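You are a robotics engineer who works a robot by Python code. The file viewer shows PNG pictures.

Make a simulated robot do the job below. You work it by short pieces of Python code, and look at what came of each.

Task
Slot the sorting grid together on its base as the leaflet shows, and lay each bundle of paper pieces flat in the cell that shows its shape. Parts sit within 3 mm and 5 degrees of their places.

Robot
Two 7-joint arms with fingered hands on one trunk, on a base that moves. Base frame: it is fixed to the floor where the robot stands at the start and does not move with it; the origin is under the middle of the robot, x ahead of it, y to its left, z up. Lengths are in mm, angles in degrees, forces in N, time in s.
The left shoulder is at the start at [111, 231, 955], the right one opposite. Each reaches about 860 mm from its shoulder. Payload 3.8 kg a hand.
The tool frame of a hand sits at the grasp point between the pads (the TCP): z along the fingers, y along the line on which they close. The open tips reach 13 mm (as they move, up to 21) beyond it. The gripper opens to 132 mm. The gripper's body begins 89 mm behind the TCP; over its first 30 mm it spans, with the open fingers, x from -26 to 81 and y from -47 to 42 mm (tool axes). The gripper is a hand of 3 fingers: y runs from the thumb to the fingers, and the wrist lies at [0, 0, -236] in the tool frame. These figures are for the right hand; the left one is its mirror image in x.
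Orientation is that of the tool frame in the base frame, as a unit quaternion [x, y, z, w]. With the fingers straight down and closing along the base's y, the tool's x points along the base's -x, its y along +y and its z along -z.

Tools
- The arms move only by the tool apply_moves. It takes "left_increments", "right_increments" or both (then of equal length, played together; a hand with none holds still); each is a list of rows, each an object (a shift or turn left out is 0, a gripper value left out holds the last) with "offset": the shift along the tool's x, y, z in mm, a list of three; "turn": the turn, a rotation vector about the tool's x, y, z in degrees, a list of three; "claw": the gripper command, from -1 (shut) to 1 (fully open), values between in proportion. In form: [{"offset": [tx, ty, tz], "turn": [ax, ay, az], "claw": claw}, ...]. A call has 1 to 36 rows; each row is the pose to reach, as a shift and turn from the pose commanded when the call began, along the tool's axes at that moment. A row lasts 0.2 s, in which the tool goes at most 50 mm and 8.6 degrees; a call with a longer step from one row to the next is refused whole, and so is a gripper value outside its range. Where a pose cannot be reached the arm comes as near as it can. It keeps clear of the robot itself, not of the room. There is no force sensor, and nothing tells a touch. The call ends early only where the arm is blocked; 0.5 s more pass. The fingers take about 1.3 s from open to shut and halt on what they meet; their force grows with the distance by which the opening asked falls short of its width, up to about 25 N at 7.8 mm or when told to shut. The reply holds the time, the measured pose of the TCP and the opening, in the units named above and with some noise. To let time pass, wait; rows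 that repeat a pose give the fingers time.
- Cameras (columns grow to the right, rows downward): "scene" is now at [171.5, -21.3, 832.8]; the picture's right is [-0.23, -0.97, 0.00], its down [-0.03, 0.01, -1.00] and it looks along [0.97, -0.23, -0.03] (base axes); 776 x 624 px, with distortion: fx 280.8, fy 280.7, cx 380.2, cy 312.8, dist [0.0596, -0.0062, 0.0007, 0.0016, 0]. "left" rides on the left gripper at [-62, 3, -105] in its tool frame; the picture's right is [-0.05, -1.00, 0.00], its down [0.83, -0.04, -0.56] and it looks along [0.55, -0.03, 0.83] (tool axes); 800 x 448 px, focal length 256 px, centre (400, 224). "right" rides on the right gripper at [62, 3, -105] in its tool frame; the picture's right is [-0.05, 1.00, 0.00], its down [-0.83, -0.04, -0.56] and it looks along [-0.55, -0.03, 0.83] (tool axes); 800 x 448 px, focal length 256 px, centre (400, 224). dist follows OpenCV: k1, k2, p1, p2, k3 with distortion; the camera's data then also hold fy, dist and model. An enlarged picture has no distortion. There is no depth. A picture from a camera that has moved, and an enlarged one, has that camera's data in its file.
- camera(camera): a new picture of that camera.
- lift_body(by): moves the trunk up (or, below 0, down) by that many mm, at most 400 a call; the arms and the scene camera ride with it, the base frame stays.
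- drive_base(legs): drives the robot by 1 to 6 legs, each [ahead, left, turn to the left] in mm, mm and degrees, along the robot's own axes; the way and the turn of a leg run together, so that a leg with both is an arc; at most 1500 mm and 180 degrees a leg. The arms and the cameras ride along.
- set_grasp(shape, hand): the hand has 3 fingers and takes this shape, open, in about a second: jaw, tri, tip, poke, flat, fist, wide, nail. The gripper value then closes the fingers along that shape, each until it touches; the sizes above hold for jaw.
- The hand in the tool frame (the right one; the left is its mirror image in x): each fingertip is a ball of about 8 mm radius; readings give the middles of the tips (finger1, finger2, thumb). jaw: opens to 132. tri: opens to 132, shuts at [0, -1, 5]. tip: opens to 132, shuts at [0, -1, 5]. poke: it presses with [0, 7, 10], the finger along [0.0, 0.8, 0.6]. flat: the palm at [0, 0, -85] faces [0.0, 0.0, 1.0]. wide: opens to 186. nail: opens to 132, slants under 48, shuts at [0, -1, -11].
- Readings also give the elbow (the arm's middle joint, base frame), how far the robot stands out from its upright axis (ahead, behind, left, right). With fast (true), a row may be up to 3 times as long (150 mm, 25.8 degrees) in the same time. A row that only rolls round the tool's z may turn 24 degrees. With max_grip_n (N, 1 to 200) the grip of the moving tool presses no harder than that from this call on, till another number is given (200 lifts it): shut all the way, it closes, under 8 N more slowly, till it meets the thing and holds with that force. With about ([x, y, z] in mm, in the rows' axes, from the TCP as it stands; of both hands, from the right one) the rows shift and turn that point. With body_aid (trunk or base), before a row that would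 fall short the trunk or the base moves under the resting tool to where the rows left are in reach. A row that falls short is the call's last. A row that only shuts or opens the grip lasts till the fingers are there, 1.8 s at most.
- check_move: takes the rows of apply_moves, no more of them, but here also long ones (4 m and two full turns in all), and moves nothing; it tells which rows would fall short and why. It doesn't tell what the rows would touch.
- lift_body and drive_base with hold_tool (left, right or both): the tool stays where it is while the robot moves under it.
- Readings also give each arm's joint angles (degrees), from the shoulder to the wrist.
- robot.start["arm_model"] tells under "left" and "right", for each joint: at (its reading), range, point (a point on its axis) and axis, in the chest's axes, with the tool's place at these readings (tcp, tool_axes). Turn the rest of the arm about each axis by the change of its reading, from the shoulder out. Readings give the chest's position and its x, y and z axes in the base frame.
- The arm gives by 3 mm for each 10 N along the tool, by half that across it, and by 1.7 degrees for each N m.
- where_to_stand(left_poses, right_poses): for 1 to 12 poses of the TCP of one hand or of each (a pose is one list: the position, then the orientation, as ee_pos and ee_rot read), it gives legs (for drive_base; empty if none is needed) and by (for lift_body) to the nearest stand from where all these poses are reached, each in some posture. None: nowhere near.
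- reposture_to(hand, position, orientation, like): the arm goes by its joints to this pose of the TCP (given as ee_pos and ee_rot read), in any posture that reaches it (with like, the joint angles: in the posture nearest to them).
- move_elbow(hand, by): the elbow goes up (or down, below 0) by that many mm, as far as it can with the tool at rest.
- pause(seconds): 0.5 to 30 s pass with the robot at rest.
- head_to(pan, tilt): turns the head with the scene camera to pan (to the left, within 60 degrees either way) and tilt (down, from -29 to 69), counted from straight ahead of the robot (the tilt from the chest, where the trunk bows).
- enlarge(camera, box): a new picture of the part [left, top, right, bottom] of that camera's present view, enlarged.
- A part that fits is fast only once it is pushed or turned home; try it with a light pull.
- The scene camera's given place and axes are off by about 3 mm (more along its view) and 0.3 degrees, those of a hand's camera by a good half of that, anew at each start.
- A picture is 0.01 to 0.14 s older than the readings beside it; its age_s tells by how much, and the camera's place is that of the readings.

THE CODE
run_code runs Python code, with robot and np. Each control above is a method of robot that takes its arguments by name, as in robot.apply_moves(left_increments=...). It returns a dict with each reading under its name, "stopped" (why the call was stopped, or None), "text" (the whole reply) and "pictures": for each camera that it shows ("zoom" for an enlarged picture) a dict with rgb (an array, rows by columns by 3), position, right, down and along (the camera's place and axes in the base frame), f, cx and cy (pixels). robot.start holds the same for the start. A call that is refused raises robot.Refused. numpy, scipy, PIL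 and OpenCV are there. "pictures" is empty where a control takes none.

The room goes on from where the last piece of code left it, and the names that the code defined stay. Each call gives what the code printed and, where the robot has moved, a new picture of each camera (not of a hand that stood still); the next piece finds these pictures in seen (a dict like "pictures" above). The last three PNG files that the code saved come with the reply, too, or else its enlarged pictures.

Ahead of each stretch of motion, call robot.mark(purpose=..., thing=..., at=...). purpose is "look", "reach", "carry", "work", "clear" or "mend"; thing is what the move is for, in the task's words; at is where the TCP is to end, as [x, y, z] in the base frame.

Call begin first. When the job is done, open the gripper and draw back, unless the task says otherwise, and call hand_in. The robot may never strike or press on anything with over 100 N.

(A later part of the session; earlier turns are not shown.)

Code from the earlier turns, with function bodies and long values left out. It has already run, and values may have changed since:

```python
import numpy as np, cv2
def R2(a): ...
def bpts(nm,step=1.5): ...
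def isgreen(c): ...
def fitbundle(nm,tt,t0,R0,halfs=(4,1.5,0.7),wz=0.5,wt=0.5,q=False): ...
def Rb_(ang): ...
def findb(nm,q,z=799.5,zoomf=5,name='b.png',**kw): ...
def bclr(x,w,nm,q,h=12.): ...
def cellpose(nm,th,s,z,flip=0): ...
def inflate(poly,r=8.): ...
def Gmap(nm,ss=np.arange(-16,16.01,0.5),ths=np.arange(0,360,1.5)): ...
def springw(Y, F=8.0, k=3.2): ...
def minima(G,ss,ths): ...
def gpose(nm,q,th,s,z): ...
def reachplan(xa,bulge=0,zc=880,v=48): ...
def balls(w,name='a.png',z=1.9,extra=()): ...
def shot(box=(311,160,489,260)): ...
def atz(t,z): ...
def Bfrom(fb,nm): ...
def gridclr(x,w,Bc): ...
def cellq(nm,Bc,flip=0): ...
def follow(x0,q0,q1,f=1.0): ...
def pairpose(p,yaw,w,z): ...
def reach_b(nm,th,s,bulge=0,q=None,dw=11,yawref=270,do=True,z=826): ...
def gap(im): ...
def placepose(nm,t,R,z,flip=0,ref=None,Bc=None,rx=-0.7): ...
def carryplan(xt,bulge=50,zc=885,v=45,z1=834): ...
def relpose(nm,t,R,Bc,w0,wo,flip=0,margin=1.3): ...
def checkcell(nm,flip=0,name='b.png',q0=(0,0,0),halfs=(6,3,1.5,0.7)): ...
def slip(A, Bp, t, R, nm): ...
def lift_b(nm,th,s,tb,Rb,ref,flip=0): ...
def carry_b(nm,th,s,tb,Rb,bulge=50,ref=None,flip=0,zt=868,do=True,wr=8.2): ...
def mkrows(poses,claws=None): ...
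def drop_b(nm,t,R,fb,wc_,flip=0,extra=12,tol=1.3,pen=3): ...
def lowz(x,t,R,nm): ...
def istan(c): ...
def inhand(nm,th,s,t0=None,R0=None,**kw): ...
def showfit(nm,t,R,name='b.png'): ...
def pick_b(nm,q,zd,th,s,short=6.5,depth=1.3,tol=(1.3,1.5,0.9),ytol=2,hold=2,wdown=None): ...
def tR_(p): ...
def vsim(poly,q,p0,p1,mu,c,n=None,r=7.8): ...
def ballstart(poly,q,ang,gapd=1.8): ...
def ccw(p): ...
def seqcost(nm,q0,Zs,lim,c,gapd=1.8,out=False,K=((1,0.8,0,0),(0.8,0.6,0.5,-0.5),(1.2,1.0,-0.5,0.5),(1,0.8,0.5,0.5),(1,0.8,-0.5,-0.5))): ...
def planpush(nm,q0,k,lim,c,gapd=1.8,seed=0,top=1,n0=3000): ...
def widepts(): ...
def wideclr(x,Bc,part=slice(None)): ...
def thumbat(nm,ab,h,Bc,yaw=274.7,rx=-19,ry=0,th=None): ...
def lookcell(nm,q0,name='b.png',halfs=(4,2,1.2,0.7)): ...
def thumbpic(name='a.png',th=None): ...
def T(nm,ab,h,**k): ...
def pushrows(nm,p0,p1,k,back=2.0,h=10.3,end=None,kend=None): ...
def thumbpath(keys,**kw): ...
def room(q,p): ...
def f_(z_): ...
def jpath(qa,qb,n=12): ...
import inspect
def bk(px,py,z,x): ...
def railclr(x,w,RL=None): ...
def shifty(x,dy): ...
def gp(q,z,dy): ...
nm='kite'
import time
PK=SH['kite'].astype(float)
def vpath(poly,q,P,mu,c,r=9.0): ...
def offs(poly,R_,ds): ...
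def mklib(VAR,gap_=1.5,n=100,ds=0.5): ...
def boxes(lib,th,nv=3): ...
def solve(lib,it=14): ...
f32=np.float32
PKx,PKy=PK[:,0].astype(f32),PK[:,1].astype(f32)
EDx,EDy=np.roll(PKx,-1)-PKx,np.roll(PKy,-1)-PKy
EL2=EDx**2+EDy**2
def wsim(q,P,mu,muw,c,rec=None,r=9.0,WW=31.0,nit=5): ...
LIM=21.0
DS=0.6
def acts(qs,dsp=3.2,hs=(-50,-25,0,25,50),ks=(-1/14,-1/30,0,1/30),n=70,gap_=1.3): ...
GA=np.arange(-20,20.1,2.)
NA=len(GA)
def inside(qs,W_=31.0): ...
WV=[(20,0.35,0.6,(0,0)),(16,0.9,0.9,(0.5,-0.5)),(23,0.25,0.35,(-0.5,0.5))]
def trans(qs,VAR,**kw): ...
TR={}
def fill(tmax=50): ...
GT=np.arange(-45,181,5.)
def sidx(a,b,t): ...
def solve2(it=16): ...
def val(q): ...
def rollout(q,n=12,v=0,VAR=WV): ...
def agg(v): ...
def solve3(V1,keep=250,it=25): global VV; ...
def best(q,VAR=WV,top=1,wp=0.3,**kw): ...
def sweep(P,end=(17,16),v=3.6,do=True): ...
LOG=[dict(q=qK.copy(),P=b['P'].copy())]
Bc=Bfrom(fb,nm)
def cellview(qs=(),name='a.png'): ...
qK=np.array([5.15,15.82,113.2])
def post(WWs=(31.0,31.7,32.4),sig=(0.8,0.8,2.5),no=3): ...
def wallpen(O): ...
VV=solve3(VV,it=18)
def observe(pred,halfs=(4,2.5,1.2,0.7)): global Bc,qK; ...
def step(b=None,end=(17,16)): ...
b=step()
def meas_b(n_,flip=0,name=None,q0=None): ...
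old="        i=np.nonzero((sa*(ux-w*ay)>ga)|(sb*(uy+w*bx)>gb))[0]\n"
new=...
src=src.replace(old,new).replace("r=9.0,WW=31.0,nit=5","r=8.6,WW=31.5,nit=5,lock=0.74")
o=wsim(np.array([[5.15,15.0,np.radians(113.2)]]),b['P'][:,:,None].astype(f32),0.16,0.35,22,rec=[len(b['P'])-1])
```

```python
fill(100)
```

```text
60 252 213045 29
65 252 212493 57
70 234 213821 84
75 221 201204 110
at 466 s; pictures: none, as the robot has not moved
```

```python
fill(100);print(len(TR))
```

```text
80 204 193133 24
85 204 189726 47
18
at 466 s; pictures: none, as the robot has not moved
```

```python
TR2={}
for t,(s_,j,O) in TR.items():
    ok=wallpen(O.astype(f32)).max(1)<0.25;TR2[t]=(s_[ok],j[ok],O[ok])
VV=solve3(VV,it=25);print(val(qK[None]))
```

```text
[25.]
at 466 s; pictures: none, as the robot has not moved
```

```python
VV=solve3(VV,it=25)
for k_,t in enumerate(GT):
    if k_%3==0: print(t,'min %.1f'%VV[k_].min(),'median %.1f'%np.median(VV[k_]),'max %.1f'%VV[k_].max(),'argmin',GA[list(np.unravel_index(VV[k_].argmin(),(NA,NA)))])
for v in (0,1): ro=rollout(qK,v=v,n=14);print()
```

```text
-45.0 min 18.1 median 25.0 max 25.0 argmin [-4.  0.]
-30.0 min 6.9 median 25.0 max 25.0 argmin [-2. -2.]
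-15.0 min 2.5 median 25.0 max 25.0 argmin [-6. -2.]
0.0 min 0.0 median 25.0 max 25.0 argmin [0. 0.]
15.0 min 2.8 median 25.0 max 25.0 argmin [-6.  0.]
30.0 min 6.9 median 25.0 max 25.0 argmin [-6.  2.]
45.0 min 17.7 median 25.0 max 25.0 argmin [-4.  0.]
60.0 min 24.3 median 25.0 max 25.0 argmin [ 8. -2.]
75.0 min 25.0 median 25.0 max 25.0 argmin [-20. -20.]
90.0 min 25.0 median 25.0 max 25.0 argmin [-20. -20.]
105.0 min 25.0 median 25.0 max 25.0 argmin [-20. -20.]
120.0 min 25.0 median 25.0 max 25.0 argmin [-20. -20.]
135.0 min 25.0 median 25.0 max 25.0 argmin [-20. -20.]
150.0 min 25.0 median 25.0 max 25.0 argmin [-20. -20.]
165.0 min 25.0 median 25.0 max 25.0 argmin [-20. -20.]
180.0 min 25.0 median 25.0 max 25.0 argmin [-20. -20.]
[ -8.7   9.8 112.7] cost 26.04 ball [-20.8  -8.9] [-19.   -8.6] [-17.2  -8.5] len 4 sd [0.  0.1 0.3]
[ -8.4  10.1 113.1] cost 26.04 ball [ -9.1 -18. ] [ -8.  -16.6] [ -6.8 -15.2] len 4 sd [0.1 0.  0.1]
[ -7.9  11.  114.8] cost 26.04 ball [ -7.8 -17.1] [ -8.1 -15.3] [ -8.1 -13.5] len 4 sd [0.1 0.  0.1]
[ -7.7  11.4 115.4] cost 26.04 ball [ -6.1 -17.7] [ -4.5 -16.9] [ -2.9 -16.1] len 4 sd [0.  0.1 0.1]
[ -7.3  11.8 116.9] cost 26.04 ball [ -2.2 -19.2] [ -1.8 -17.4] [ -1.  -15.8] len 4 sd [0.2 0.1 0.1]
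[ -7.   12.5 118.6] cost 26.04 ball [  3.3 -20.1] [  4.1 -18.4] [  5.1 -17. ] len 4 sd [0.1 0.3 0.5]
[ -6.8  13.2 120.1] cost 26.04 ball [-20.3  -4.3] [-19.   -3.1] [-17.5  -2.1] len 4 sd [0.  0.2 0.3]
[ -5.8  14.1 120.3] cost 26.04 ball [-20.7  -2.5] [-18.9  -2.2] [-17.2  -1.6] len 4 sd [0.  0.2 0.2]
[ -5.4  14.6 120.4] cost 26.04 ball [-20.2  -2.1] [-20.9  -0.5] [-21.    1.3] len 4 sd [0.1 0.1 0.1]
[ -5.3  14.9 120.1] cost 26.04 ball [-16.1  -4.4] [-14.5  -3.7] [-12.8  -3.1] len 4 sd [0.  0.2 0.2]
[ -4.7  15.4 120.6] cost 26.04 ball [18.5 -2.2] [17.2 -1. ] [15.8  0.2] len 4 sd [0.3 0.  0.4]
[ -5.   15.5 120.1] cost 26.04 ball [-14.5  -4.6] [-12.9  -3.8] [-11.2  -3.2] len 4 sd [0.1 0.2 0.2]
[ -4.4  16.  120.9] cost 26.04 ball [18.2  8.1] [16.6  8.9] [15.1  9.9] len 4 sd [0.5 0.1 0.1]
[ -5.2  16.  120.3] cost 26.04 ball [ -3.8 -11.1] [-4.3 -9.4] [-4.6 -7.6] len 4 sd [0.1 0.  0.3]
[ -5.   16.1 121.1]

[ -8.7   9.8 112.7] cost 26.04 ball [-20.8  -8.9] [-19.   -8.6] [-17.2  -8.5] len 4 sd [0.  0.1 0.3]
[ -8.3   9.9 113.5] cost 26.04 ball [-10.1 -17.2] [ -8.6 -16.2] [ -6.9 -15.5] len 4 sd [0.  0.1 0.2]
[ -7.7  10.2 115.5] cost 26.04 ball [14.3  8.2] [12.5  8.3] [10.7  8.6] len 4 sd [0.5 0.  0. ]
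[ -8.6  10.3 115.4] cost 26.04 ball [-21.  -8.] [-19.2  -7.8] [-17.5  -7.3] len 4 sd [0.  0.1 0.2]
[ -8.2  10.5 116.1] cost 26.04 ball [ -7.5 -17.6] [ -6.7 -16. ] [ -5.8 -14.4] len 4 sd [0.2 0.  0. ]
[ -8.   11.5 117.7] cost 26.04 ball [ -2.6 -19.4] [ -1.1 -18.5] [  0.4 -17.5] len 4 sd [0.1 0.1 0.1]
[ -7.8  11.7 119. ] cost 26.04 ball [ -0.3 -19.8] [  0.3 -18.1] [  1.  -16.5] len 4 sd [0.2 0.  0.2]
[ -7.8  12.5 120.5] cost 26.04 ball [  3.5 -19.7] [  4.2 -18. ] [  5.  -16.4] len 4 sd [0.1 0.3 0.4]
[ -7.8  12.9 121.4] cost 26.04 ball [-20.9  -4.9] [-19.4  -4. ] [-17.7  -3.2] len 4 sd [0.  0.2 0.3]
[ -7.   13.3 122.2] cost 26.04 ball [-21.3  -3.8] [-20.1  -2.5] [-18.9  -1.2] len 4 sd [0.1 0.1 0.2]
[ -6.2  14.3 122.2] cost 26.04 ball [-20.5  -2.9] [-18.9  -2. ] [-17.2  -1.4] len 4 sd [0.1 0.2 0.4]
[ -5.5  14.6 122.9] cost 26.04 ball [-20.9  -1.9] [-21.   -0.3] [-21.    1.4] len 4 sd [0.1 0.1 0. ]
[ -5.4  15.1 122.2] cost 26.04 ball [18.3 -1.9] [16.8 -0.9] [15.4  0.2] len 4 sd [0.3 0.  0.5]
[ -5.4  15.1 122.1] cost 26.04 ball [18.4 -3.5] [17.2 -4.9] [16.  -6.2] len 4 sd [0.2 0.  0.5]
[ -5.4  15.1 122.1]
at 466 s; pictures: none, as the robot has not moved
```

```python
wsim.__defaults__=(None,8.6,31.5,5,0)
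Pf=b['P'][:,:,None].astype(f32)
for c_,mu,muw,o_ in [(22,0.2,0.6,(0,0)),(19,0.45,1.0,(0.9,-0.9)),(24,0.35,0.9,(-0.9,0.9)),(22,0.3,0.8,(-0.9,-0.9))]:
    print(wsim(np.array([[5.15,15.0,np.radians(113.2)]]),Pf+np.array(o_,f32)[None,:,None],mu,muw,c_,rec=[len(Pf)-1]).round(1))
WV[:]=[(22,0.2,0.6,(0,0)),(19,0.45,1.0,(0.8,-0.8)),(23,0.4,0.9,(-0.8,0.8)),(23,0.12,0.4,(0,0))]
TR.clear();fill(85)
```

```text
[[[ 0.2 13.7 97.9  0.2]]]
[[[ -2.4  14.9 112.8   1.7]]]
[[[ -3.5  14.6 109.7   1.5]]]
[[[ -3.1  14.5 109.2   1.7]]]
0 204 286002 30
5 204 288270 61
10 204 288161 91
at 466 s; pictures: none, as the robot has not moved
```

```python
fill(100)
```

```text
15 221 307053 33
20 234 322515 70
25 252 332710 109
at 466 s; pictures: none, as the robot has not moved
```

```python
fill(100)
```

```text
30 252 329266 40
35 255 338031 82
40 256 345856 123
at 466 s; pictures: none, as the robot has not moved
```

```python
fill(100)
```

```text
45 225 313763 34
50 256 344380 74
55 255 336511 113
at 466 s; pictures: none, as the robot has not moved
```

```python
fill(100);print(len(TR))
```

```text
60 252 327842 38
65 252 331895 75
70 234 321370 110
15
at 466 s; pictures: none, as the robot has not moved
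```

```python
fill(110);print(len(TR))
```

```text
75 221 305380 32
80 204 287684 61
85 204 286135 89
18
at 466 s; pictures: none, as the robot has not moved
```

```python
TR2={}
for t,(s_,j,O) in TR.items():
    ok=wallpen(O.astype(f32)).max(1)<0.4;TR2[t]=(s_[ok],j[ok],O[ok])
def agg(v):return 0.85*v.mean(-1)+0.15*v.max(-1)
tt,aa,bb=np.meshgrid(GT,GA,GA,indexing='ij')
V_init=(np.abs(tt)/14+np.hypot(aa,bb)/5).astype(f32)
VV=solve3(V_init,keep=300,it=16);print(val(qK[None]))
```

```text
[18.52]
at 466 s; pictures: none, as the robot has not moved
```

```python
VV=solve3(VV,keep=200,it=25);print(val(qK[None]))
for k_,t in enumerate(GT):
    if k_%3==0: print(t,'min %.1f'%VV[k_].min(),'median %.1f'%np.median(VV[k_]),'max %.1f'%VV[k_].max(),'argmin',GA[list(np.unravel_index(VV[k_].argmin(),(NA,NA)))])
```

```text
[16.77]
-45.0 min 12.1 median 15.2 max 22.0 argmin [-4.  0.]
-30.0 min 5.3 median 15.1 max 25.0 argmin [-4. -2.]
-15.0 min 2.6 median 13.4 max 21.8 argmin [-20.  -2.]
0.0 min 0.0 median 11.0 max 21.0 argmin [0. 0.]
15.0 min 2.4 median 13.7 max 25.0 argmin [-20.   2.]
30.0 min 5.5 median 14.8 max 25.0 argmin [-4.  2.]
45.0 min 11.9 median 16.7 max 23.3 argmin [-2.  6.]
60.0 min 12.5 median 16.4 max 25.0 argmin [ 0. 14.]
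75.0 min 13.2 median 16.4 max 23.6 argmin [ 2. 16.]
90.0 min 13.6 median 15.5 max 21.2 argmin [10. 10.]
105.0 min 14.7 median 16.0 max 24.9 argmin [ 8. -4.]
120.0 min 15.0 median 17.7 max 25.0 argmin [-2.  4.]
135.0 min 15.6 median 18.2 max 25.0 argmin [-2. -4.]
150.0 min 16.8 median 18.7 max 25.0 argmin [-4. 14.]
165.0 min 16.9 median 18.9 max 25.0 argmin [-8.  4.]
180.0 min 18.0 median 19.4 max 24.4 argmin [ 2. 14.]
at 466 s; pictures: none, as the robot has not moved
```

```python
for v in (0,1,2): ro=rollout(qK,v=v,n=14);print()
```

```text
[ -8.7   9.8 112.7] cost 16.62 ball [-19.5  -9.9] [-21.    3.4] [-21.   12.7] len 29 sd [1.6 0.4 7.3]
[  4.3  14.2 104.7] cost 14.85 ball [-20.9   9.2] [-16.1  14.6] [-12.8  21. ] len 14 sd [1.5 0.3 6.1]
[11.7 13.6 85.3] cost 13.29 ball [ 20.4 -14.2] [ -0.4 -12.2] [-19.2  -3.1] len 42 sd [2.1 0.3 2.6]
[-5.1 13.6 11. ] cost 11.13 ball [18.3  1. ] [12.4 -3.1] [ 7.7 -8.5] len 14 sd [0.2 1.  4.7]
[-6.7 13.5 -2.4] cost 8.71 ball [20.1 19.3] [17.8  9.9] [15.7  1.2] len 19 sd [0.3 0.9 1.4]
[ -8.8   4.5 -24.8] cost 6.46 ball [-20. -17.] [-14.8 -18.1] [ -9.4 -17.4] len 11 sd [0.3 0.5 1.3]
[ -5.3   6.5 -17.4] cost 3.68 ball [18.1 21. ] [11.8 21. ] [ 9.5 21. ] len 19 sd [0.  0.5 2. ]
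[-6.8  2.3  4. ] cost 2.41 ball [-19.   20.5] [-14.1  18.4] [-9.1 16.2] len 11 sd [1.  0.6 1.4]
[-2.2 -2.7  1.1] cost 1.16 ball [-16.  -20.5] [-14.6 -17.9] [-13.4 -15.8] len 5 sd [0.1 0.2 0.2]
[-0.5 -0.  -0. ]

[ -8.7   9.8 112.7] cost 16.62 ball [-19.5  -9.9] [-21.    3.4] [-21.   12.7] len 29 sd [1.6 0.4 7.3]
[ 2.1 13.7 94.5] cost 14.51 ball [-21.1   9.1] [-19.4  16.1] [-14.5  21. ] len 14 sd [1.  0.3 4.6]
[ 7.1 14.5 70.3] cost 12.82 ball [  4.8 -17.8] [-10.1  -8.9] [-21.    0.1] len 35 sd [1.9 0.3 3.1]
[-1.1 13.9  8.3] cost 11.92 ball [20.3 -2.8] [15.4 -4.9] [10.2 -6.6] len 11 sd [0.9 0.3 0.4]
[-4.4 13.9  0.4] cost 11.54 ball [17.9  0.2] [16.2  0.8] [14.5  1.4] len 4 sd [0.7 0.3 0.2]
[-4.7 14.1  0.3] cost 11.51 ball [15.9 -2.5] [14.3 -1.7] [12.7 -1. ] len 4 sd [0.6 0.4 0.8]
[-5.  14.3 -0. ] cost 8.18 ball [21.4 21.1] [17.6  9.7] [16.4 -1.6] len 23 sd [0.3 1.  1.7]
[ -8.2   6.5 -21. ] cost 8.12 ball [18.1  8.3] [16.4  3.2] [15.3 -2.1] len 11 sd [0.3 0.6 1.5]
[ -8.8   4.9 -25. ] cost 7.00 ball [-20.1 -16.5] [-14.9 -17.6] [ -9.5 -17. ] len 11 sd [0.3 0.5 1.3]
[ -5.4   6.1 -15. ] cost 3.66 ball [18.3 18.4] [11.7 21. ] [ 9. 21.] len 19 sd [0.1 0.6 2.4]
[-6.8  2.2  4.9] cost 2.42 ball [-19.4  20.2] [-14.4  18.1] [-9.4 16.1] len 11 sd [1.  0.6 1.4]
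[-0.  -2.7 -1. ] cost 1.58 ball [-13.  -20.8] [-11.5 -18.2] [-10.2 -16.1] len 5 sd [0.1 0.2 0.2]
[ 1.6 -0.2 -1.3]

[ -8.7   9.8 112.7] cost 16.62 ball [-19.5  -9.9] [-21.    3.4] [-21.   12.7] len 29 sd [1.6 0.4 7.3]
[ 1.6 13.7 95. ] cost 14.54 ball [-20.7   7.6] [-19.6  14.7] [-16.2  20.9] len 14 sd [1.1 0.3 4.4]
[ 5.3 14.  76.3] cost 13.26 ball [  3.8 -20. ] [-14.4  -9.6] [-21.    0.9] len 42 sd [2.2 0.4 3.6]
[-2.5 14.7  1.6] cost 11.99 ball [20.8  2.7] [20.8  8.1] [20.7 13.5] len 11 sd [0.7 0.2 1.3]
[-6.7 14.9 -1. ] cost 8.99 ball [20.  21.3] [17.4  9.5] [15.  -1.6] len 23 sd [0.3 1.  1.6]
[ -9.9   4.1 -30.2] cost 6.99 ball [-21.3 -18.9] [-14.3 -17.6] [ -7.2 -18.8] len 14 sd [0.5 0.6 1.8]
[ -3.6   6.1 -19. ] cost 3.79 ball [20.6 18.4] [12.5 21. ] [ 8.7 21. ] len 23 sd [0.1 0.5 2. ]
[-6.9  1.7  7.6] cost 2.52 ball [-20.3  19.1] [-13.3  17.6] [-6.1 17.7] len 14 sd [0.9 0.6 1.4]
[-1.9 -1.7  3.3] cost 1.24 ball [-20.9 -17.4] [-20.  -14.6] [-18.8 -12.5] len 5 sd [0.2 0.2 0.2]
[-0.   0.8  0.2]
at 466 s; pictures: none, as the robot has not moved
```

```python
k=dict(yaw=364.5,rx=-17.3);HP=10.3
def clipP(P):
    P=np.clip(np.array(P,float),-21,21);P[:,1]=np.minimum(P[:,1],20.6);return P
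def mc(q,Ps,M=64,seed=0):
    rg=np.random.default_rng(seed);c_=rg.uniform(18,27,M);mu=np.where(rg.random(M)<0.1,rg.uniform(0.5,0.9,M),rg.uniform(0.1,0.42,M));muw=rg.uniform(0.4,1.0,M);e=rg.normal(0,0.85,(2,M))
    n=max(len(P) for P in Ps);A=np.stack([np.vstack([P,np.repeat(P[-1:],n+1-len(P),0)]) for P in map(clipP,Ps)],2)
    Pall=(A[:,:,:,None]+e[None,:,None,:]).reshape(n+1,2,-1).astype(f32);q=inside(np.array([q],float))[0];K_=len(Ps)
    return wsim(np.tile(np.r_[q[:2],np.radians(q[2])],(K_*M,1)),Pall,np.tile(mu,K_),np.tile(muw,K_),np.tile(c_,K_),rec=[n])[:,0].reshape(K_,M,4)
def bestmc(q,top=400,show=3,**kw):
    bs=best(q,top=top,wp=0.5,**kw);O=mc(q,[b['P'] for b in bs]);jam=np.maximum(O[...,3]-0.8,0)
    c_=np.array([1+len(b['P'])*DS/90 for b in bs])+val(O[...,:3]).mean(1)+4*jam.mean(1);o=np.argsort(c_)
    for i in o[:show]:print('%.2f'%c_[i],bs[i]['P'][[0,len(bs[i]['P'])//2,-1]].round(1).tolist(),'->',np.median(O[i,:,:3],0).round(1),'sd',O[i,:,:3].std(0).round(1),'P(jam) %.2f'%(O[i,:,3]>1).mean())
    b=bs[o[0]];b['N']=np.percentile(O[o[0],:,:3],[25,50,75],axis=0);return b
b=bestmc(qK,show=6)
print([wideclr(T(nm,p,HP,**k),Bc) for p in ((0,0),(21,0),(-21,0),(0,20.6),(0,-21))], wideclr(T(nm,(21,0),HP,**k),Bc,slice(35,None)))
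```

```text
16.68 [[-20.8, -8.9], [-21.0, 4.0], [-21.0, 14.9]] -> [ 4.1 13.7 97.9] sd [1.9 0.5 9.7] P(jam) 0.11
16.68 [[-18.3, -11.0], [-21.0, 4.4], [-21.0, 16.7]] -> [ 4.5 13.7 96.3] sd [ 2.   0.5 10.4] P(jam) 0.11
16.69 [[-19.5, -9.9], [-21.0, 2.9], [-21.0, 13.9]] -> [ 3.8 13.8 99.5] sd [1.9 0.5 9.3] P(jam) 0.11
16.69 [[-20.8, -8.9], [-21.0, 4.4], [-21.0, 13.8]] -> [ 3.8 13.8 99.7] sd [1.9 0.5 9.2] P(jam) 0.09
16.69 [[-20.8, -8.9], [-21.0, 3.0], [-21.0, 10.0]] -> [  2.3  14.3 106.6] sd [1.6 0.4 8.1] P(jam) 0.06
16.71 [[-19.5, -9.9], [-21.0, 3.4], [-21.0, 12.7]] -> [  3.4  13.9 101.4] sd [1.8 0.5 8.9] P(jam) 0.09
[15.2, 1.0, 1.0, -0.2, 2.0] 5.8
at 466 s; pictures: none, as the robot has not moved
```

```python
def resamp(C):
    C=clipP(C);L=np.r_[0,np.cumsum(np.linalg.norm(np.diff(C,axis=0),axis=1))];s=np.linspace(0,L[-1],max(3,int(L[-1]/DS)+1));return np.c_[np.interp(s,L,C[:,0]),np.interp(s,L,C[:,1])]
def bdist(q,p):
    l=(np.atleast_2d(p)-q[:2])@R2(np.radians(q[2]));Ed=np.roll(PK,-1,0)-PK;t=np.clip(((l[:,None]-PK)*Ed).sum(2)/(Ed*Ed).sum(1),0,1);return np.linalg.norm(PK+Ed*t[...,None]-l[:,None],axis=2).min(1)
def score(q,Ps,M=48,seed=0,wj=5,term=None):
    O=mc(q,Ps,M,seed);jam=np.maximum(O[...,3]-0.8,0)
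    return np.array([1+len(P)*DS/90+3*max(10.5-bdist(q,P[0])[0],0) for P in Ps])+(term or val)(O[...,:3]).mean(1)+wj*jam.mean(1),O
def refine(q,nseed=8,nc=6,it=9,pop=40,show=3,term=None,seeds=None,wj=5):
    rg=np.random.default_rng(3);q=np.array(q,float)
    if seeds is None:
        bs=best(q,top=600,wp=0.5);c_,_=score(q,[b['P'] for b in bs],M=24,term=term,wj=wj);seeds=[]
        for i in np.argsort(c_):
            P=bs[i]['P']
            if all(np.linalg.norm(P[0]-s[0])+np.linalg.norm(P[-1]-s[-1])>7 for s in seeds):seeds.append(P)
            if len(seeds)==nseed:break
    Cs=np.array([clipP(P)[np.linspace(0,len(P)-1,nc).round().astype(int)] for P in seeds])
    for j in range(it):
        sg=2.2*0.8**j;Z=rg.normal(0,sg,(len(Cs),pop,nc,2));Z=0.6*Z+0.4*np.cumsum(Z,2);Z[:,:,0]*=0.6;Z[:,:,-1]*=1.4;Z[:,0]=0;Cn=Cs[:,None]+Z;Cn=np.array([[clipP(c) for c in cc] for cc in Cn])
        c_,_=score(q,[resamp(c) for c in Cn.reshape(-1,nc,2)],seed=j,term=term,wj=wj);c_=c_.reshape(len(Cs),pop);o=np.argsort(c_,1)[:,:(4 if j<it-1 else 1)];Cs=np.array([Cn[i,o[i]].mean(0) for i in range(len(Cs))])
    Ps=[resamp(c) for c in Cs];c_,O=score(q,Ps,M=400,seed=99,term=term,wj=wj);o=np.argsort(c_)
    for i in o[:show]:print('%.2f'%c_[i],Cs[i].round(1).tolist(),'->',np.median(O[i,:,:3],0).round(1),'sd',O[i,:,:3].std(0).round(1),'P(jam) %.2f'%(O[i,:,3]>1).mean())
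    return [dict(P=Ps[i],N=np.percentile(O[i,:,:3],[25,50,75],axis=0),O=O[i]) for i in o]
t0=time.time();cands=refine(qK,show=8);print(time.time()-t0)
```

```text
16.57 [[-20.7, -11.0], [-21.0, -4.0], [-20.6, 2.2], [-21.0, 9.1], [-19.0, 12.9], [-16.1, 19.1]] -> [ 8.1 13.6 86.8] sd [ 1.8  0.4 10.3] P(jam) 0.30
16.57 [[-18.7, -12.3], [-21.0, -6.0], [-21.0, 0.3], [-21.0, 9.4], [-19.7, 11.1], [-17.2, 20.6]] -> [ 7.7 13.6 87.7] sd [ 1.7  0.4 10.4] P(jam) 0.32
16.59 [[-20.9, -9.6], [-20.6, 0.3], [-20.5, 2.7], [-21.0, 9.2], [-20.0, 10.3], [-16.8, 19.6]] -> [ 7.8 13.6 87.7] sd [ 1.8  0.4 10.5] P(jam) 0.31
16.87 [[-20.9, -10.2], [-21.0, -5.5], [-21.0, 0.3], [-21.0, 6.2], [-21.0, 5.4], [-21.0, 17.1]] -> [ 4.7 13.6 95.7] sd [1.7 0.5 9.3] P(jam) 0.17
16.94 [[-15.0, -16.5], [-20.8, -8.1], [-21.0, -3.3], [-20.7, 6.1], [-21.0, 9.4], [-17.9, 17.4]] -> [ 6.6 13.6 90.5] sd [ 1.9  0.5 10.3] P(jam) 0.32
17.30 [[-20.9, -9.0], [-21.0, -5.4], [-19.2, -4.5], [-21.0, -3.0], [-16.9, -1.1], [-18.2, -4.3]] -> [ -3.8  13.8 114. ] sd [0.6 0.7 0.8] P(jam) 0.00
17.43 [[-20.8, -8.7], [-21.0, -5.8], [-17.8, -3.8], [-16.1, -3.9], [-16.2, -3.9], [-14.7, -3.6]] -> [ -4.1  13.5 115. ] sd [0.6 0.7 0.8] P(jam) 0.00
17.67 [[-17.0, -13.3], [-15.6, -11.6], [-14.4, -10.9], [-13.0, -10.6], [-12.3, -10.5], [-11.5, -10.5]] -> [ -6.9  11.1 115.5] sd [0.6 0.5 0.9] P(jam) 0.00
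14.793837308883667
at 466 s; pictures: none, as the robot has not moved
```

```python
Bc_prev=dict(Bc)
def step(b,end=(17,16)):
    LOG.append(dict(q=qK.copy(),P=clipP(b['P'])));sweep(b['P'],end=end);observe(b['N'][1]);LOG[-1]['q1']=qK.copy();print('expected',b['N'].round(1).tolist())
step(cands[0])
```

```text
8 10 7 wall clr 1.0 (121, np.float64(0.0), array([  23.,  107., -132.,   65.,   46.,   64.,   29.]))
t 471.7 stop None | meas [906.53 604.01 848.2  364.36 -17.17  -0.02] | err [ 0.42 -0.39 -0.24 -0.14  0.13 -0.02] | w 131.8 | q [  21.  108. -130.   65.   45.   63.   30.] elb [ 758.  479. 1250.] clr 148 chest z 1184
base fit n 186 mad 0.014 | centre [929.79 524.4  799.18] yaw 4.355 tilt [ 0.14 -0.45] {} {'edge': 129, 'kite': 47, 'rect': 10}
kite fit n 34 of 73 mad 0.01 mean edge 0.00 change [ 0.49 -0.73  0.   -0.    0.    3.9  -0.25]
kite at [893.32 672.1  809.13] angle 95.05
==> kite [ 8.85 14.05 90.69] cell [885.57 657.42   4.36] z 798.0
expected [[7.0, 13.5, 82.9], [8.1, 13.6, 86.8], [9.5, 13.8, 93.3]]
at 472 s; pictures: scene, left, b.png
```

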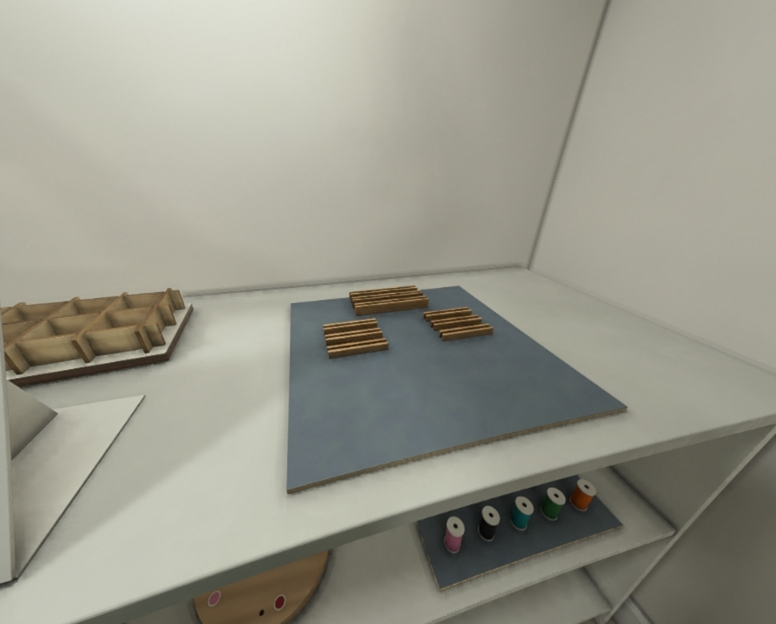

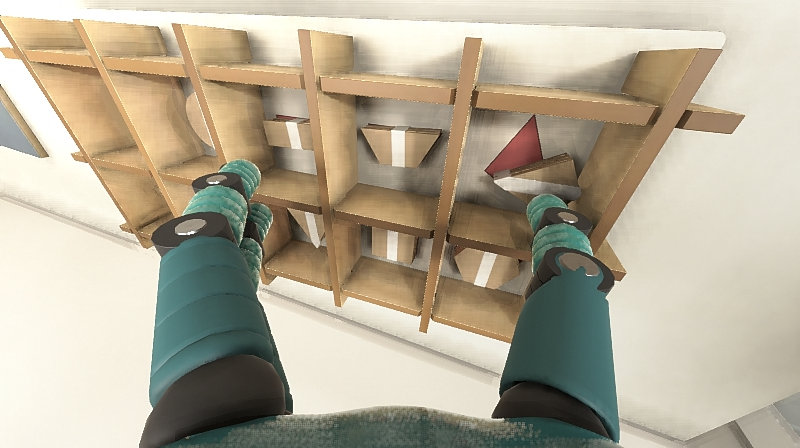

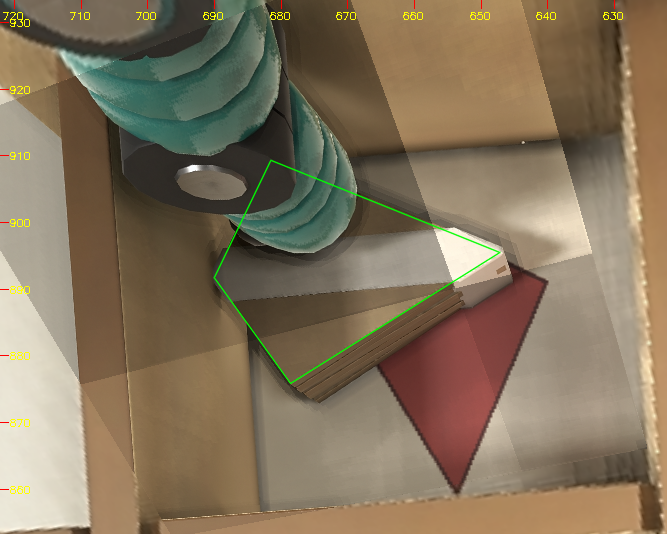

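```python
cands=refine(qK,show=6,nc=7,it=10)
```

```text
13.63 [[17.4, -18.3], [13.4, -16.9], [6.9, -15.4], [5.0, -13.5], [-2.6, -11.2], [-6.7, -10.3], [-12.6, -9.1]] -> [-3.7 13.7 41.3] sd [1.1 0.3 4. ] P(jam) 0.01
13.63 [[20.1, -16.0], [11.8, -15.3], [7.1, -14.1], [-0.3, -11.8], [-4.9, -11.4], [-13.0, -9.4], [-13.8, -9.0]] -> [-3.9 14.  41. ] sd [1.1 0.3 3.6] P(jam) 0.00
13.63 [[17.9, -17.4], [14.2, -16.4], [11.1, -13.3], [6.5, -11.9], [0.9, -10.1], [-4.3, -10.5], [-12.6, -8.9]] -> [-3.7 13.8 40.8] sd [1.1 0.3 3.9] P(jam) 0.01
13.67 [[19.6, -15.0], [15.9, -13.0], [11.3, -9.8], [5.2, -7.9], [2.3, -8.1], [0.3, -8.7], [-10.0, -8.3]] -> [-4.  14.  41.8] sd [0.9 0.4 4.5] P(jam) 0.01
13.69 [[20.3, -12.2], [16.1, -10.7], [10.4, -10.0], [6.1, -12.1], [-3.2, -9.5], [-9.6, -9.7], [-11.0, -8.8]] -> [-4.1 14.2 43.9] sd [0.9 0.4 4.1] P(jam) 0.01
14.00 [[18.7, -16.9], [12.8, -14.5], [12.4, -14.0], [8.5, -12.7], [6.8, -11.5], [4.8, -10.6], [0.9, -7.6]] -> [-0.1 15.7 61. ] sd [0.6 0.2 2. ] P(jam) 0.00
at 472 s; pictures: none, as the robot has not moved
```

```python
for q_ in ([-3.7,13.7,41.3],[-0.1,15.5,61],[-1.5,14.5,50]):
    print(q_,val(np.array([q_])));ro=rollout(np.array(q_,float),n=10);print()
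```

```text
[-3.7, 13.7, 41.3] [12.21]
[-3.7 13.7 41.3] cost 12.10 ball [-2.7 -8.9] [-19.4  -4.2] [-21.    0.5] len 35 sd [0.1 0.2 1.1]
[-5.5 14.9 -0.8] cost 9.01 ball [21.  21.3] [17.2 10. ] [15.8 -1.3] len 23 sd [0.3 1.1 1.7]
[ -8.9   4.6 -25.5] cost 6.66 ball [-20.4 -16.7] [-15.1 -17.9] [ -9.8 -17.3] len 11 sd [0.3 0.5 1.3]
[ -5.4   6.6 -18.1] cost 3.75 ball [18.2 20.8] [12. 21.] [ 9.8 21. ] len 19 sd [0.  0.5 1.9]
[-6.8  2.4  3. ] cost 2.37 ball [-20.1  20. ] [-15.   18.4] [-10.2  15.9] len 11 sd [1.  0.6 1.2]
[-2.4 -2.5  0.9] cost 1.17 ball [-16.1 -20.3] [-14.7 -17.7] [-13.4 -15.7] len 5 sd [0.2 0.2 0.2]
[-0.4  0.1 -0. ]

[-0.1, 15.5, 61] [12.74]
[-0.1 15.5 61. ] cost 12.72 ball [ -6.2 -15.2] [-20.3  -5.1] [-21.    0.5] len 35 sd [1.5 0.3 2.9]
[-5.5 14.9 -0.9] cost 9.12 ball [21.  21.3] [17.2  9.9] [15.8 -1.4] len 23 sd [0.3 1.1 1.7]
[ -9.    4.6 -25.6] cost 6.72 ball [-19.4 -17.9] [-14.1 -18.4] [ -8.7 -18. ] len 11 sd [0.3 0.5 1.3]
[ -5.3   6.7 -17.6] cost 3.85 ball [18.5 19.6] [12.2 21. ] [ 9.9 21. ] len 19 sd [0.  0.5 2.1]
[-6.8  2.6  2.6] cost 2.28 ball [-21.4  19.6] [-16.2  17.9] [-11.5  15.4] len 11 sd [1.  0.6 1. ]
[-2.3 -2.3  1.6] cost 1.16 ball [-18.8 -18.9] [-16.7 -16.7] [-15.3 -14.7] len 5 sd [0.3 0.2 0.2]
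[-0.5  0.1  0. ]

[-1.5, 14.5, 50] [12.46]
[-1.5 14.5 50. ] cost 12.53 ball [ -4.5 -10.7] [-20.9  -5.1] [-21.    0.6] len 35 sd [0.8 0.3 2.1]
[-5.5 14.9 -1. ] cost 9.15 ball [21.  21.3] [17.2  9.9] [15.8 -1.4] len 23 sd [0.3 1.1 1.7]
[ -9.    4.6 -25.6] cost 6.74 ball [-19.5 -17.9] [-14.1 -18.4] [ -8.7 -18. ] len 11 sd [0.3 0.5 1.3]
[ -5.3   6.7 -17.6] cost 3.85 ball [18.5 19.6] [12.2 21. ] [10. 21.] len 19 sd [0.  0.5 2.1]
[-6.8  2.7  2.6] cost 2.28 ball [-21.4  19.6] [-16.2  17.9] [-11.5  15.4] len 11 sd [1.  0.6 1. ]
[-2.3 -2.3  1.5] cost 1.16 ball [-18.8 -18.8] [-16.7 -16.7] [-15.4 -14.7] len 5 sd [0.3 0.2 0.2]
[-0.5  0.1 -0. ]
at 472 s; pictures: none, as the robot has not moved
```

```python
step(cands[1],end=(17,14))
```

```text
7 11 7 wall clr 1.9 (128, np.float64(0.0), array([  22.,  107., -130.,   65.,   45.,   64.,   30.]))
t 477.2 stop None | meas [906.58 603.31 848.1  364.35 -17.3   -0.01] | err [-0.38  0.59 -0.68 -0.15 -0.   -0.01] | w 131.8 | q [  20.  108. -128.   65.   44.   63.   30.] elb [ 758.  479. 1250.] clr 148 chest z 1184
base fit n 183 mad 0.012 | centre [929.13 524.78 800.24] yaw 4.364 tilt [ 0.5 -0.2] {} {'edge': 125, 'kite': 47, 'rect': 11}
kite fit n 64 of 73 mad 0.03 mean edge 0.03 change [-2.89  1.97  0.01 -0.   -0.   -2.73  0.01]
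kite at [876.51 670.75 810.57] angle 42.64
==> kite [-7.37 13.55 38.27] cell [884.89 657.8    4.36] z 799.5
expected [[-4.8, 13.8, 38.7], [-3.9, 14.0, 41.0], [-3.2, 14.2, 43.5]]
at 477 s; pictures: scene, b.png
```

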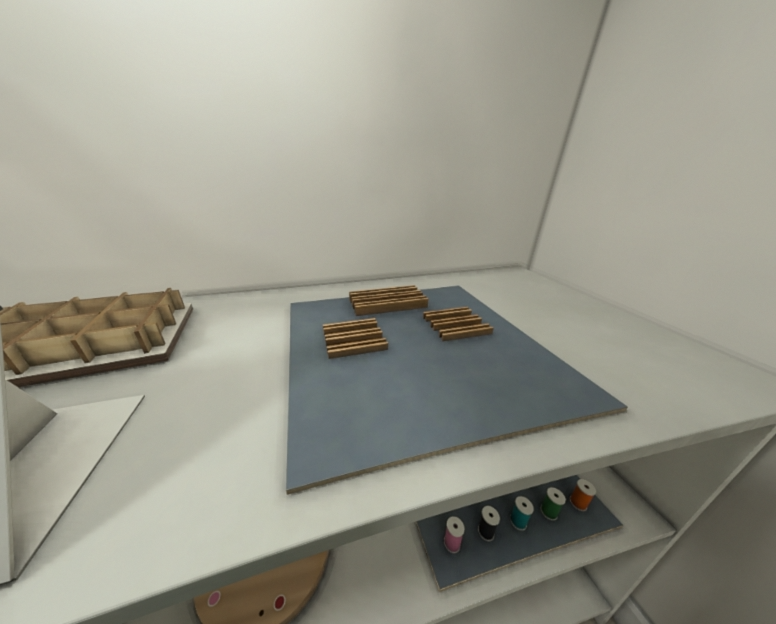

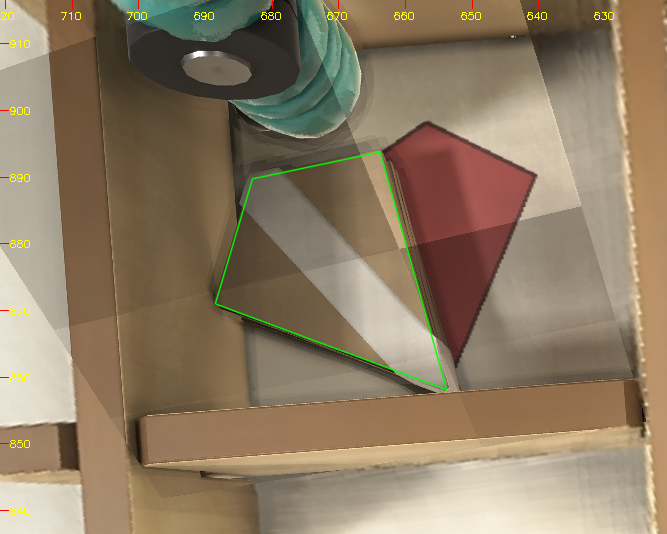

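```python
print(val(qK[None]));cands=refine(qK,show=8,nc=6,it=10)
```

```text
[12.64]
13.55 [[9.1, -5.8], [8.7, -4.2], [10.7, -2.3], [10.8, -2.3], [11.2, -3.6], [11.2, -3.7]] -> [-6.6 13.6 41.7] sd [0.4 0.2 2.6] P(jam) 0.00
13.59 [[0.9, -7.8], [1.8, -6.8], [4.1, -5.8], [5.9, -5.3], [6.3, -5.1], [9.9, -2.7]] -> [-6.4 13.7 41.9] sd [0.8 0.3 3.4] P(jam) 0.00
13.61 [[5.7, -8.8], [7.5, -6.8], [7.2, -5.0], [10.4, -2.6], [12.3, -1.8], [14.4, -1.1]] -> [-6.  13.8 43.2] sd [0.7 0.3 3. ] P(jam) 0.00
13.63 [[13.5, -4.7], [12.0, -3.9], [13.3, -1.2], [14.0, -2.3], [14.9, -1.8], [14.7, -2.6]] -> [-7.1 13.7 42. ] sd [0.4 0.2 2.6] P(jam) 0.00
13.63 [[-1.3, -9.3], [1.7, -7.0], [2.7, -6.3], [4.4, -4.9], [6.4, -3.5], [6.0, -3.9]] -> [-6.5 13.6 41.5] sd [0.7 0.4 3.7] P(jam) 0.00
13.67 [[-20.4, -15.8], [-20.2, -15.3], [-19.9, -13.2], [-19.6, -13.0], [-19.6, -12.9], [-19.2, -12.8]] -> [-7.4 13.4 38.3] sd [0. 0. 0.] P(jam) 0.00
13.67 [[-16.0, -13.0], [-21.0, -6.7], [-20.2, -7.2], [-20.1, -6.5], [-20.9, -5.8], [-19.2, -5.4]] -> [-7.8 13.5 21.4] sd [1.3 0.2 3.7] P(jam) 0.03
13.73 [[-12.8, -13.4], [-16.9, -12.4], [-18.8, -10.8], [-18.4, -10.9], [-18.7, -11.3], [-18.8, -10.7]] -> [-7.4 13.4 38.3] sd [0.1 0.  0.5] P(jam) 0.00
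at 477 s; pictures: none, as the robot has not moved
```

```python
rg=np.random.default_rng(1);N=12000
PAR=dict(c=rg.uniform(12,34,N),mu=rg.uniform(0.0,0.8,N),muw=rg.uniform(0.0,1.1,N))
def post(sig=(0.8,0.8,2.0),no=6):
    lw=np.zeros(N)
    for L in LOG:
        if 'lk2' not in L:
            lk=np.zeros(N);Pp=clipP(L['P']);bb=[]
            for WW in (31.5,32.1):
                for rr in (8.1,8.8):
                    t_=0
                    for i in range(no):
                        e=rg.normal(0,0.9,(2,N));q0_=np.tile(np.r_[L['q'][:2],np.radians(L['q'][2])],(N,1))
                        o=wsim(q0_,(Pp[:,:,None]+e[None]).astype(f32),PAR['mu'],PAR['muw'],PAR['c'],rec=[len(Pp)-1],r=rr,WW=WW)[:,0]
                        l_=1/(1+(((o[:,:3]-L['q1'])/sig)**2).sum(1)/6)**4.5;lk+=l_;t_+=l_.mean()
                    bb.append((WW,rr,round(float(t_/no),3)))
            L['lk2']=lk;print(bb)
        w=L['lk2']/L['lk2'].sum();i=rg.choice(N,3000,p=w);print('  alone:',{k_:np.percentile(v[i],[10,50,90]).round(2).tolist() for k_,v in PAR.items()})
        lw+=np.log(L['lk2']+1e-12)
    w=np.exp(lw-lw.max());w/=w.sum();i=rg.choice(N,3000,p=w)
    print({k_:np.percentile(v[i],[10,50,90]).round(2).tolist() for k_,v in PAR.items()},'ess %.0f'%(1/(w**2).sum()));return i
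ii=post()
```

```text
[(31.5, 8.1, 0.026), (31.5, 8.8, 0.017), (32.1, 8.1, 0.044), (32.1, 8.8, 0.027)]
  alone: {'c': [16.7, 25.43, 32.3], 'mu': [0.04, 0.13, 0.23], 'muw': [0.07, 0.43, 0.95]}
[(31.5, 8.1, 0.035), (31.5, 8.8, 0.033), (32.1, 8.1, 0.047), (32.1, 8.8, 0.052)]
  alone: {'c': [16.28, 24.63, 31.89], 'mu': [0.1, 0.27, 0.45], 'muw': [0.06, 0.43, 0.95]}
[(31.5, 8.1, 0.005), (31.5, 8.8, 0.013), (32.1, 8.1, 0.001), (32.1, 8.8, 0.004)]
  alone: {'c': [20.18, 26.15, 31.92], 'mu': [0.01, 0.07, 0.18], 'muw': [0.21, 0.65, 1.02]}
{'c': [18.41, 21.37, 23.65], 'mu': [0.04, 0.1, 0.18], 'muw': [0.02, 0.11, 0.89]} ess 90
at 477 s; pictures: none, as the robot has not moved
```

```python
wsim.__defaults__=(None,8.5,31.6,5,0);inside.__defaults__=(31.6,)
def acts(qs,dsp=3.2,hs=(-50,-25,0,25,50),ks=(-1/14,-1/30,0,1/30),n=70,gap_=1.0):
    pts,nr=offs(PK,9+gap_,dsp);th=np.radians(qs[:,2]);cs,sn=np.cos(th)[:,None],np.sin(th)[:,None]
    X=qs[:,:1]+cs*pts[:,0]-sn*pts[:,1];Y=qs[:,1:2]+sn*pts[:,0]+cs*pts[:,1];Xc,Yc=np.clip(X,-LIM,LIM),np.clip(Y,-LIM,LIM)
    Xc=np.c_[Xc,np.tile([LIM,LIM,-LIM,-LIM],(len(qs),1))];Yc=np.c_[Yc,np.tile([LIM,-LIM,LIM,-LIM],(len(qs),1))]
    lx=cs*(Xc-qs[:,:1])+sn*(Yc-qs[:,1:2]);ly=-sn*(Xc-qs[:,:1])+cs*(Yc-qs[:,1:2])
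    t=np.clip(((lx[...,None]-PKx)*EDx+(ly[...,None]-PKy)*EDy)/EL2,0,1);ex,ey=PKx+EDx*t-lx[...,None],PKy+EDy*t-ly[...,None];D=np.hypot(ex,ey);j=D.argmin(2)[...,None]
    ex,ey,D=[np.take_along_axis(a,j,2)[...,0] for a in (ex,ey,D)];ins=(((lx[...,None]-PKx)*EDy-(ly[...,None]-PKy)*EDx)<0).all(2)
    si,pi=np.nonzero((D>9.5)&(D<12)&~ins)
    H,K_=[a.ravel() for a in np.meshgrid(np.radians(hs),ks,indexing='ij')];m=len(H)
    a0=(np.repeat(th[si]+np.arctan2(ey[si,pi],ex[si,pi]),m)+np.tile(H,len(si))).astype(f32);kk=np.tile(K_,len(si)).astype(f32)
    P=np.empty((n+1,2,len(a0)),f32);P[0,0]=np.repeat(Xc[si,pi],m);P[0,1]=np.repeat(Yc[si,pi],m)
    for j in range(n):
        an=a0+kk*f32(DS*(j+.5));P[j+1,0]=np.clip(P[j,0]+DS*np.cos(an),-LIM,LIM);P[j+1,1]=np.clip(P[j,1]+DS*np.sin(an),-LIM,LIM)
    return np.repeat(si,m),P
WV[:]=[(22,0.13,0.7,(0,0)),(21,0.25,0.9,(0.6,-0.6)),(24,0.1,0.5,(-0.6,0.6))]
TR_old=dict(TR);VV_old=VV.copy();TR.clear();fill(90)
```

```text
0 204 404421 24
5 204 407463 46
10 204 404616 70
15 221 452074 96
at 477 s; pictures: none, as the robot has not moved
```

```python
fill(100)
```

```text
20 252 484904 30
25 252 497347 62
30 270 513319 94
35 255 499130 124
at 477 s; pictures: none, as the robot has not moved
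```

```python
fill(100)
```

```text
40 256 498420 30
45 256 494115 62
50 256 499580 94
55 255 502536 125
at 477 s; pictures: none, as the robot has not moved
```

```python
fill(100)
```

```text
60 270 518430 32
65 252 499974 64
70 252 487417 94
75 221 454617 122
at 477 s; pictures: none, as the robot has not moved
```

```python
fill(120);print(len(TR))
```

```text
80 204 407674 25
85 204 407622 50
18
at 477 s; pictures: none, as the robot has not moved
```

```python
def wallpen(O):
    th=np.radians(O[...,2]);cs,sn=np.cos(th),np.sin(th);p=np.zeros(th.shape,f32)
    for j in range(4):p=np.maximum(p,np.maximum(np.abs(O[...,0]+cs*PKx[j]-sn*PKy[j]),np.abs(O[...,1]+sn*PKx[j]+cs*PKy[j])))
    return p-31.6
TR2={}
for t,(s_,j,O) in TR.items():
    ok=wallpen(O.astype(f32)).max(1)<0.35;TR2[t]=(s_[ok],j[ok],O[ok])
def agg(v):return v.mean(-1)
VV=solve3(V_init,keep=300,it=16);print(val(qK[None]))
```

```text
[5.86]
at 477 s; pictures: none, as the robot has not moved
```

```python
VV=solve3(VV,keep=200,it=20);print(val(qK[None]))
for t in (60,45,30,15,0,-15):
    print(t);print(VV[list(GT).index(t)][2:-2,8:].round().astype(int)[::-1,::-1].T)
for v in (0,1,2): ro=rollout(qK,v=v,n=10);print()
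```

```text
[5.72]
60
[[ 7  7  7  6  6  5  6  6  6  6  6  7 13 16 18 20 24]
 [ 7  7  7  6  6  5  6  6  6  6  6  7 13 16 18 20 24]
 [ 7  7  7  6  6  5  6  6  6  6  6  7 12 16 18 20 24]
 [ 7  7  7  6  6  5  5  5  5  6  6  6 10 14 14 17 18]
 [ 7  7  7  6  6  5  5  6  6  6  6  6  8 14 14 15 14]
 [ 7  7  7  6  6  5  5  5  5  6  6  6  7 13 13 13 14]
 [ 7  7  7  6  6  6  6  6  6  6  6  7 11 12 13 13 13]
 [ 7  7  7  6  6  6  6  6  6  6  6  7 12 13 13 12 13]
 [ 7  7  7  6  6  5  6  6  6  6  6  9 12 12 11 12 12]
 [ 7  7  7  6  6  6  6  6  6  6  7 10 12 12 12 12 13]
 [ 7  7  6  6  6  6  6  6  6  7  9 11 12 12 12 12 12]
 [ 8  8  8  6  6  6  6  6  7  8  8 12 12 12 12 12 12]
 [ 9  9  9  9  6  6  6  7  7  8  9 11 12 12 12 11 11]]
45
[[ 7  7  7  7  6  6  6  5  5  5  5  5  5  9 15 17 17]
 [ 7  7  7  7  6  6  6  5  5  5  5  5  5  9 15 17 17]
 [ 7  7  7  7  6  6  6  5  5  5  5  5  5  9 15 17 17]
 [ 7  7  7  7  6  6  6  5  5  5  5  5  5  9 15 17 17]
 [ 7  7  7  7  6  6  6  5  5  5  5  5  5 10 15 18 18]
 [ 7  7  7  7  6  6  6  5  5  5  5  5  5  9 13 14 14]
 [ 7  7  7  7  6  6  6  5  5  5  5  5  5  8 12 14 14]
 [ 7  7  7  7  6  6  6  6  5  5  5  5  7  8 10 13 13]
 [ 7  7  7  7  6  6  5  5  5  5  5  5  7  7  8 12 12]
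 [ 7  7  7  6  6  6  5  5  5  5  6  6  6  7  8 12 12]
 [ 7  7  7  6  6  6  6  6  6  6  6  6  7  8 10 11 11]
 [ 9  9  7  7  6  6  6  6  6  6  7  8  8  9 11 10 10]
 [ 9  9  9  9  9  9  6  6  7  7  8  8  9 11 10 10 10]]
30
[[ 7  8  7  7  7  6  6  6  6  5  6  6  5  6  6  6  6]
 [ 7  8  7  7  7  6  6  6  6  5  6  6  5  6  6  6  6]
 [ 7  8  7  7  7  6  6  6  6  5  6  6  5  6  6  6  6]
 [ 7  8  7  7  7  6  6  6  6  5  6  6  5  6  6  6  6]
 [ 7  8  7  7  7  7  6  6  6  5  6  6  6  6  6  6  6]
 [ 8  8  7  8  7  7  6  6  6  5  6  6  6  6  6  6  6]
 [ 8  8  8  7  7  7  6  6  6  5  5  6  6  6  6  6  6]
 [ 8  8  8  7  7  7  6  6  6  5  5  5  5  5  5  5  5]
 [ 8  8  7  7  7  7  6  6  5  5  5  5  5  5  5  5  5]
 [ 8  8  8  7  7  7  6  6  5  5  5  5  4  5  5  5  5]
 [ 9  8  7  7  7  6  6  6  6  5  5  5  5  6  6  6  6]
 [ 9  9  9  9  9  9  9  9  6  5  5  5  6  6  6  6  6]
 [ 9  9  9  9  9  9 10  9  9  6  6  6  7  7  7  7  7]]
15
[[ 8  8  8  8  8  7  6  5  5  5  5  6  6  6  6  6  6]
 [ 8  8  8  8  8  7  6  5  5  5  5  6  6  6  6  6  6]
 [ 8  8  8  8  8  7  6  5  5  5  5  6  6  6  6  6  6]
 [ 8  8  8  8  8  7  6  5  5  5  5  6  6  6  6  6  6]
 [ 8  8  8  8  8  7  6  5  5  5  5  5  5  5  5  5  5]
 [ 8  8  8  8  8  7  5  5  5  5  3  4  4  4  4  4  4]
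 [ 8  8  8  8  7  7  6  5  5  3  3  3  3  3  3  3  3]
 [ 9  9  9  8  8  7  6  5  3  3  3  3  3  3  3  3  3]
 [ 9  9  9  9  7  7  5  3  3  3  3  3  2  2  2  2  2]
 [10 10  9  9  8  7  3  3  3  3  3  2  2  2  2  2  2]
 [10 10  9  9  9  5  4  3  3  3  3  2  3  3  3  3  3]
 [10 10 10 10  9  6  4  3  3  3  3  3  3  3  3  3  3]
 [10 11 11 11 10  6  4  3  2  4  4  4  5  5  5  5  5]]
0
[[ 9  9  9 10  9  9  8  8  7  6  6  5  5  5  5  5  5]
 [ 9  9  9 10  9  9  8  8  7  6  6  5  5  5  5  5  5]
 [ 9  9  9 10  9  9  8  8  7  6  6  5  5  5  5  5  5]
 [ 9  9  9 10 10  8  8  8  7  6  4  4  5  5  5  5  5]
 [ 9  9 10 10  9  8  8  7  5  5  4  4  4  4  4  4  4]
 [10 10 10  9  9  8  7  5  5  4  4  4  4  4  4  4  4]
 [10 10  9 10  8  7  6  5  3  3  4  4  4  4  4  4  4]
 [10 10 10  9  8  6  5  4  2  2  1  3  3  3  3  3  3]
 [10 10 11 10  6  5  4  2  2  1  1  2  2  2  2  2  2]
 [11 11 11 10  9  7  3  1  0  1  2  2  3  3  3  3  3]
 [11 11 11 12 10  7  2  0  0  0  2  2  2  2  2  2  2]
 [12 12 12 11 10  8  3  1  0  1  2  2  2  2  2  2  2]
 [10 10 10 11  8  6  4  2  2  1  1  2  2  2  2  2  2]]
-15
[[10 11 11 12 11 11 11  9  9  8  7  6  6  6  6  6  6]
 [10 11 11 12 11 11 11  9  9  8  7  6  6  6  6  6  6]
 [11 12 11 12 12 10 10  9  9  8  7  7  6  6  6  6  6]
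 [11 11  9 12 11 11 10  9  8  7  7  7  6  6  6  6  6]
 [ 9  9  9 11 11 10  9  8  8  7  7  7  7  7  7  7  7]
 [11 11 10 11 10 10  8  8  7  7  7  7  7  7  7  7  7]
 [10 10 10 11 10  9  8  7  7  5  6  6  6  6  6  6  6]
 [10 10  9 11  9  8  8  7  6  4  5  4  6  6  6  6  6]
 [11 11 11 10  9  6  4  3  2  4  4  4  4  4  4  4  4]
 [11 11 10 11  8  6  4  3  3  3  3  3  3  3  3  3  3]
 [10 10 10  9  8  5  4  3  3  3  3  3  3  3  3  3  3]
 [10 10  9  8  8  8  3  3  3  3  3  3  3  3  3  3  3]
 [10 10 10  8  7  7  6  3  3  3  3  3  2  2  2  2  2]]
[-7.4 13.6 38.3] cost 4.93 ball [-14.   -9.6] [-21.   -4.6] [-21.   -1.9] len 23 sd [0.1 0.1 1.5]
[-6.8 14.1  7.1] cost 3.52 ball [19.8 21. ] [12.5 21. ] [10.4 21. ] len 19 sd [0.1 0.8 2.5]
[-6.7  2.6 -1.2] cost 2.46 ball [-21.  21.] [-18.4  16.2] [-15.5  11.7] len 11 sd [0.5 0.5 0.2]
[-2.3 -3.7  1.6] cost 1.18 ball [-15.6 -21. ] [-14.2 -18.3] [-13.1 -16.2] len 5 sd [0.1 0.2 0.2]
[-0.2 -0.5  0.2]

[-7.4 13.6 38.3] cost 4.93 ball [-14.   -9.6] [-21.   -4.6] [-21.   -1.9] len 23 sd [0.1 0.1 1.5]
[-6.5 13.9  9.2] cost 3.56 ball [20.5 20.4] [12.7 21. ] [ 9.8 21. ] len 19 sd [0.1 0.8 2.4]
[-7.   3.6  5.4] cost 2.30 ball [-20.6  20. ] [-13.5  19.4] [-6.7 17.2] len 14 sd [0.8 0.3 0.8]
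[-0.4 -2.8  0.3] cost 1.21 ball [-11.2 -21. ] [-10.7 -19.9] [-10.3 -18.8] len 2 sd [0.1 0.2 0.1]
[-0.1 -2.   0.1] cost 1.16 ball [ -9.5 -21. ] [ -8.7 -19.4] [ -8.1 -17.7] len 4 sd [0.1 0.2 0.1]
[ 0.7 -0.2  0.1]

[-7.4 13.6 38.3] cost 4.93 ball [-14.   -9.6] [-21.   -4.6] [-21.   -1.9] len 23 sd [0.1 0.1 1.5]
[-6.7 14.2  5.5] cost 3.53 ball [21. 21.] [12.5 21. ] [10.6 21. ] len 19 sd [0.  0.9 2.5]
[-6.6  2.  -1.7] cost 2.50 ball [-21.   18.6] [-18.5  15.3] [-16.3  12.4] len 8 sd [0.7 0.4 0.2]
[-3.8 -2.5  0.4] cost 1.38 ball [-17.4 -19.6] [-14.8 -18.1] [-12.9 -16.7] len 5 sd [0.1 0.2 0.4]
[-2.   0.3 -0.5]
at 477 s; pictures: none, as the robot has not moved
```

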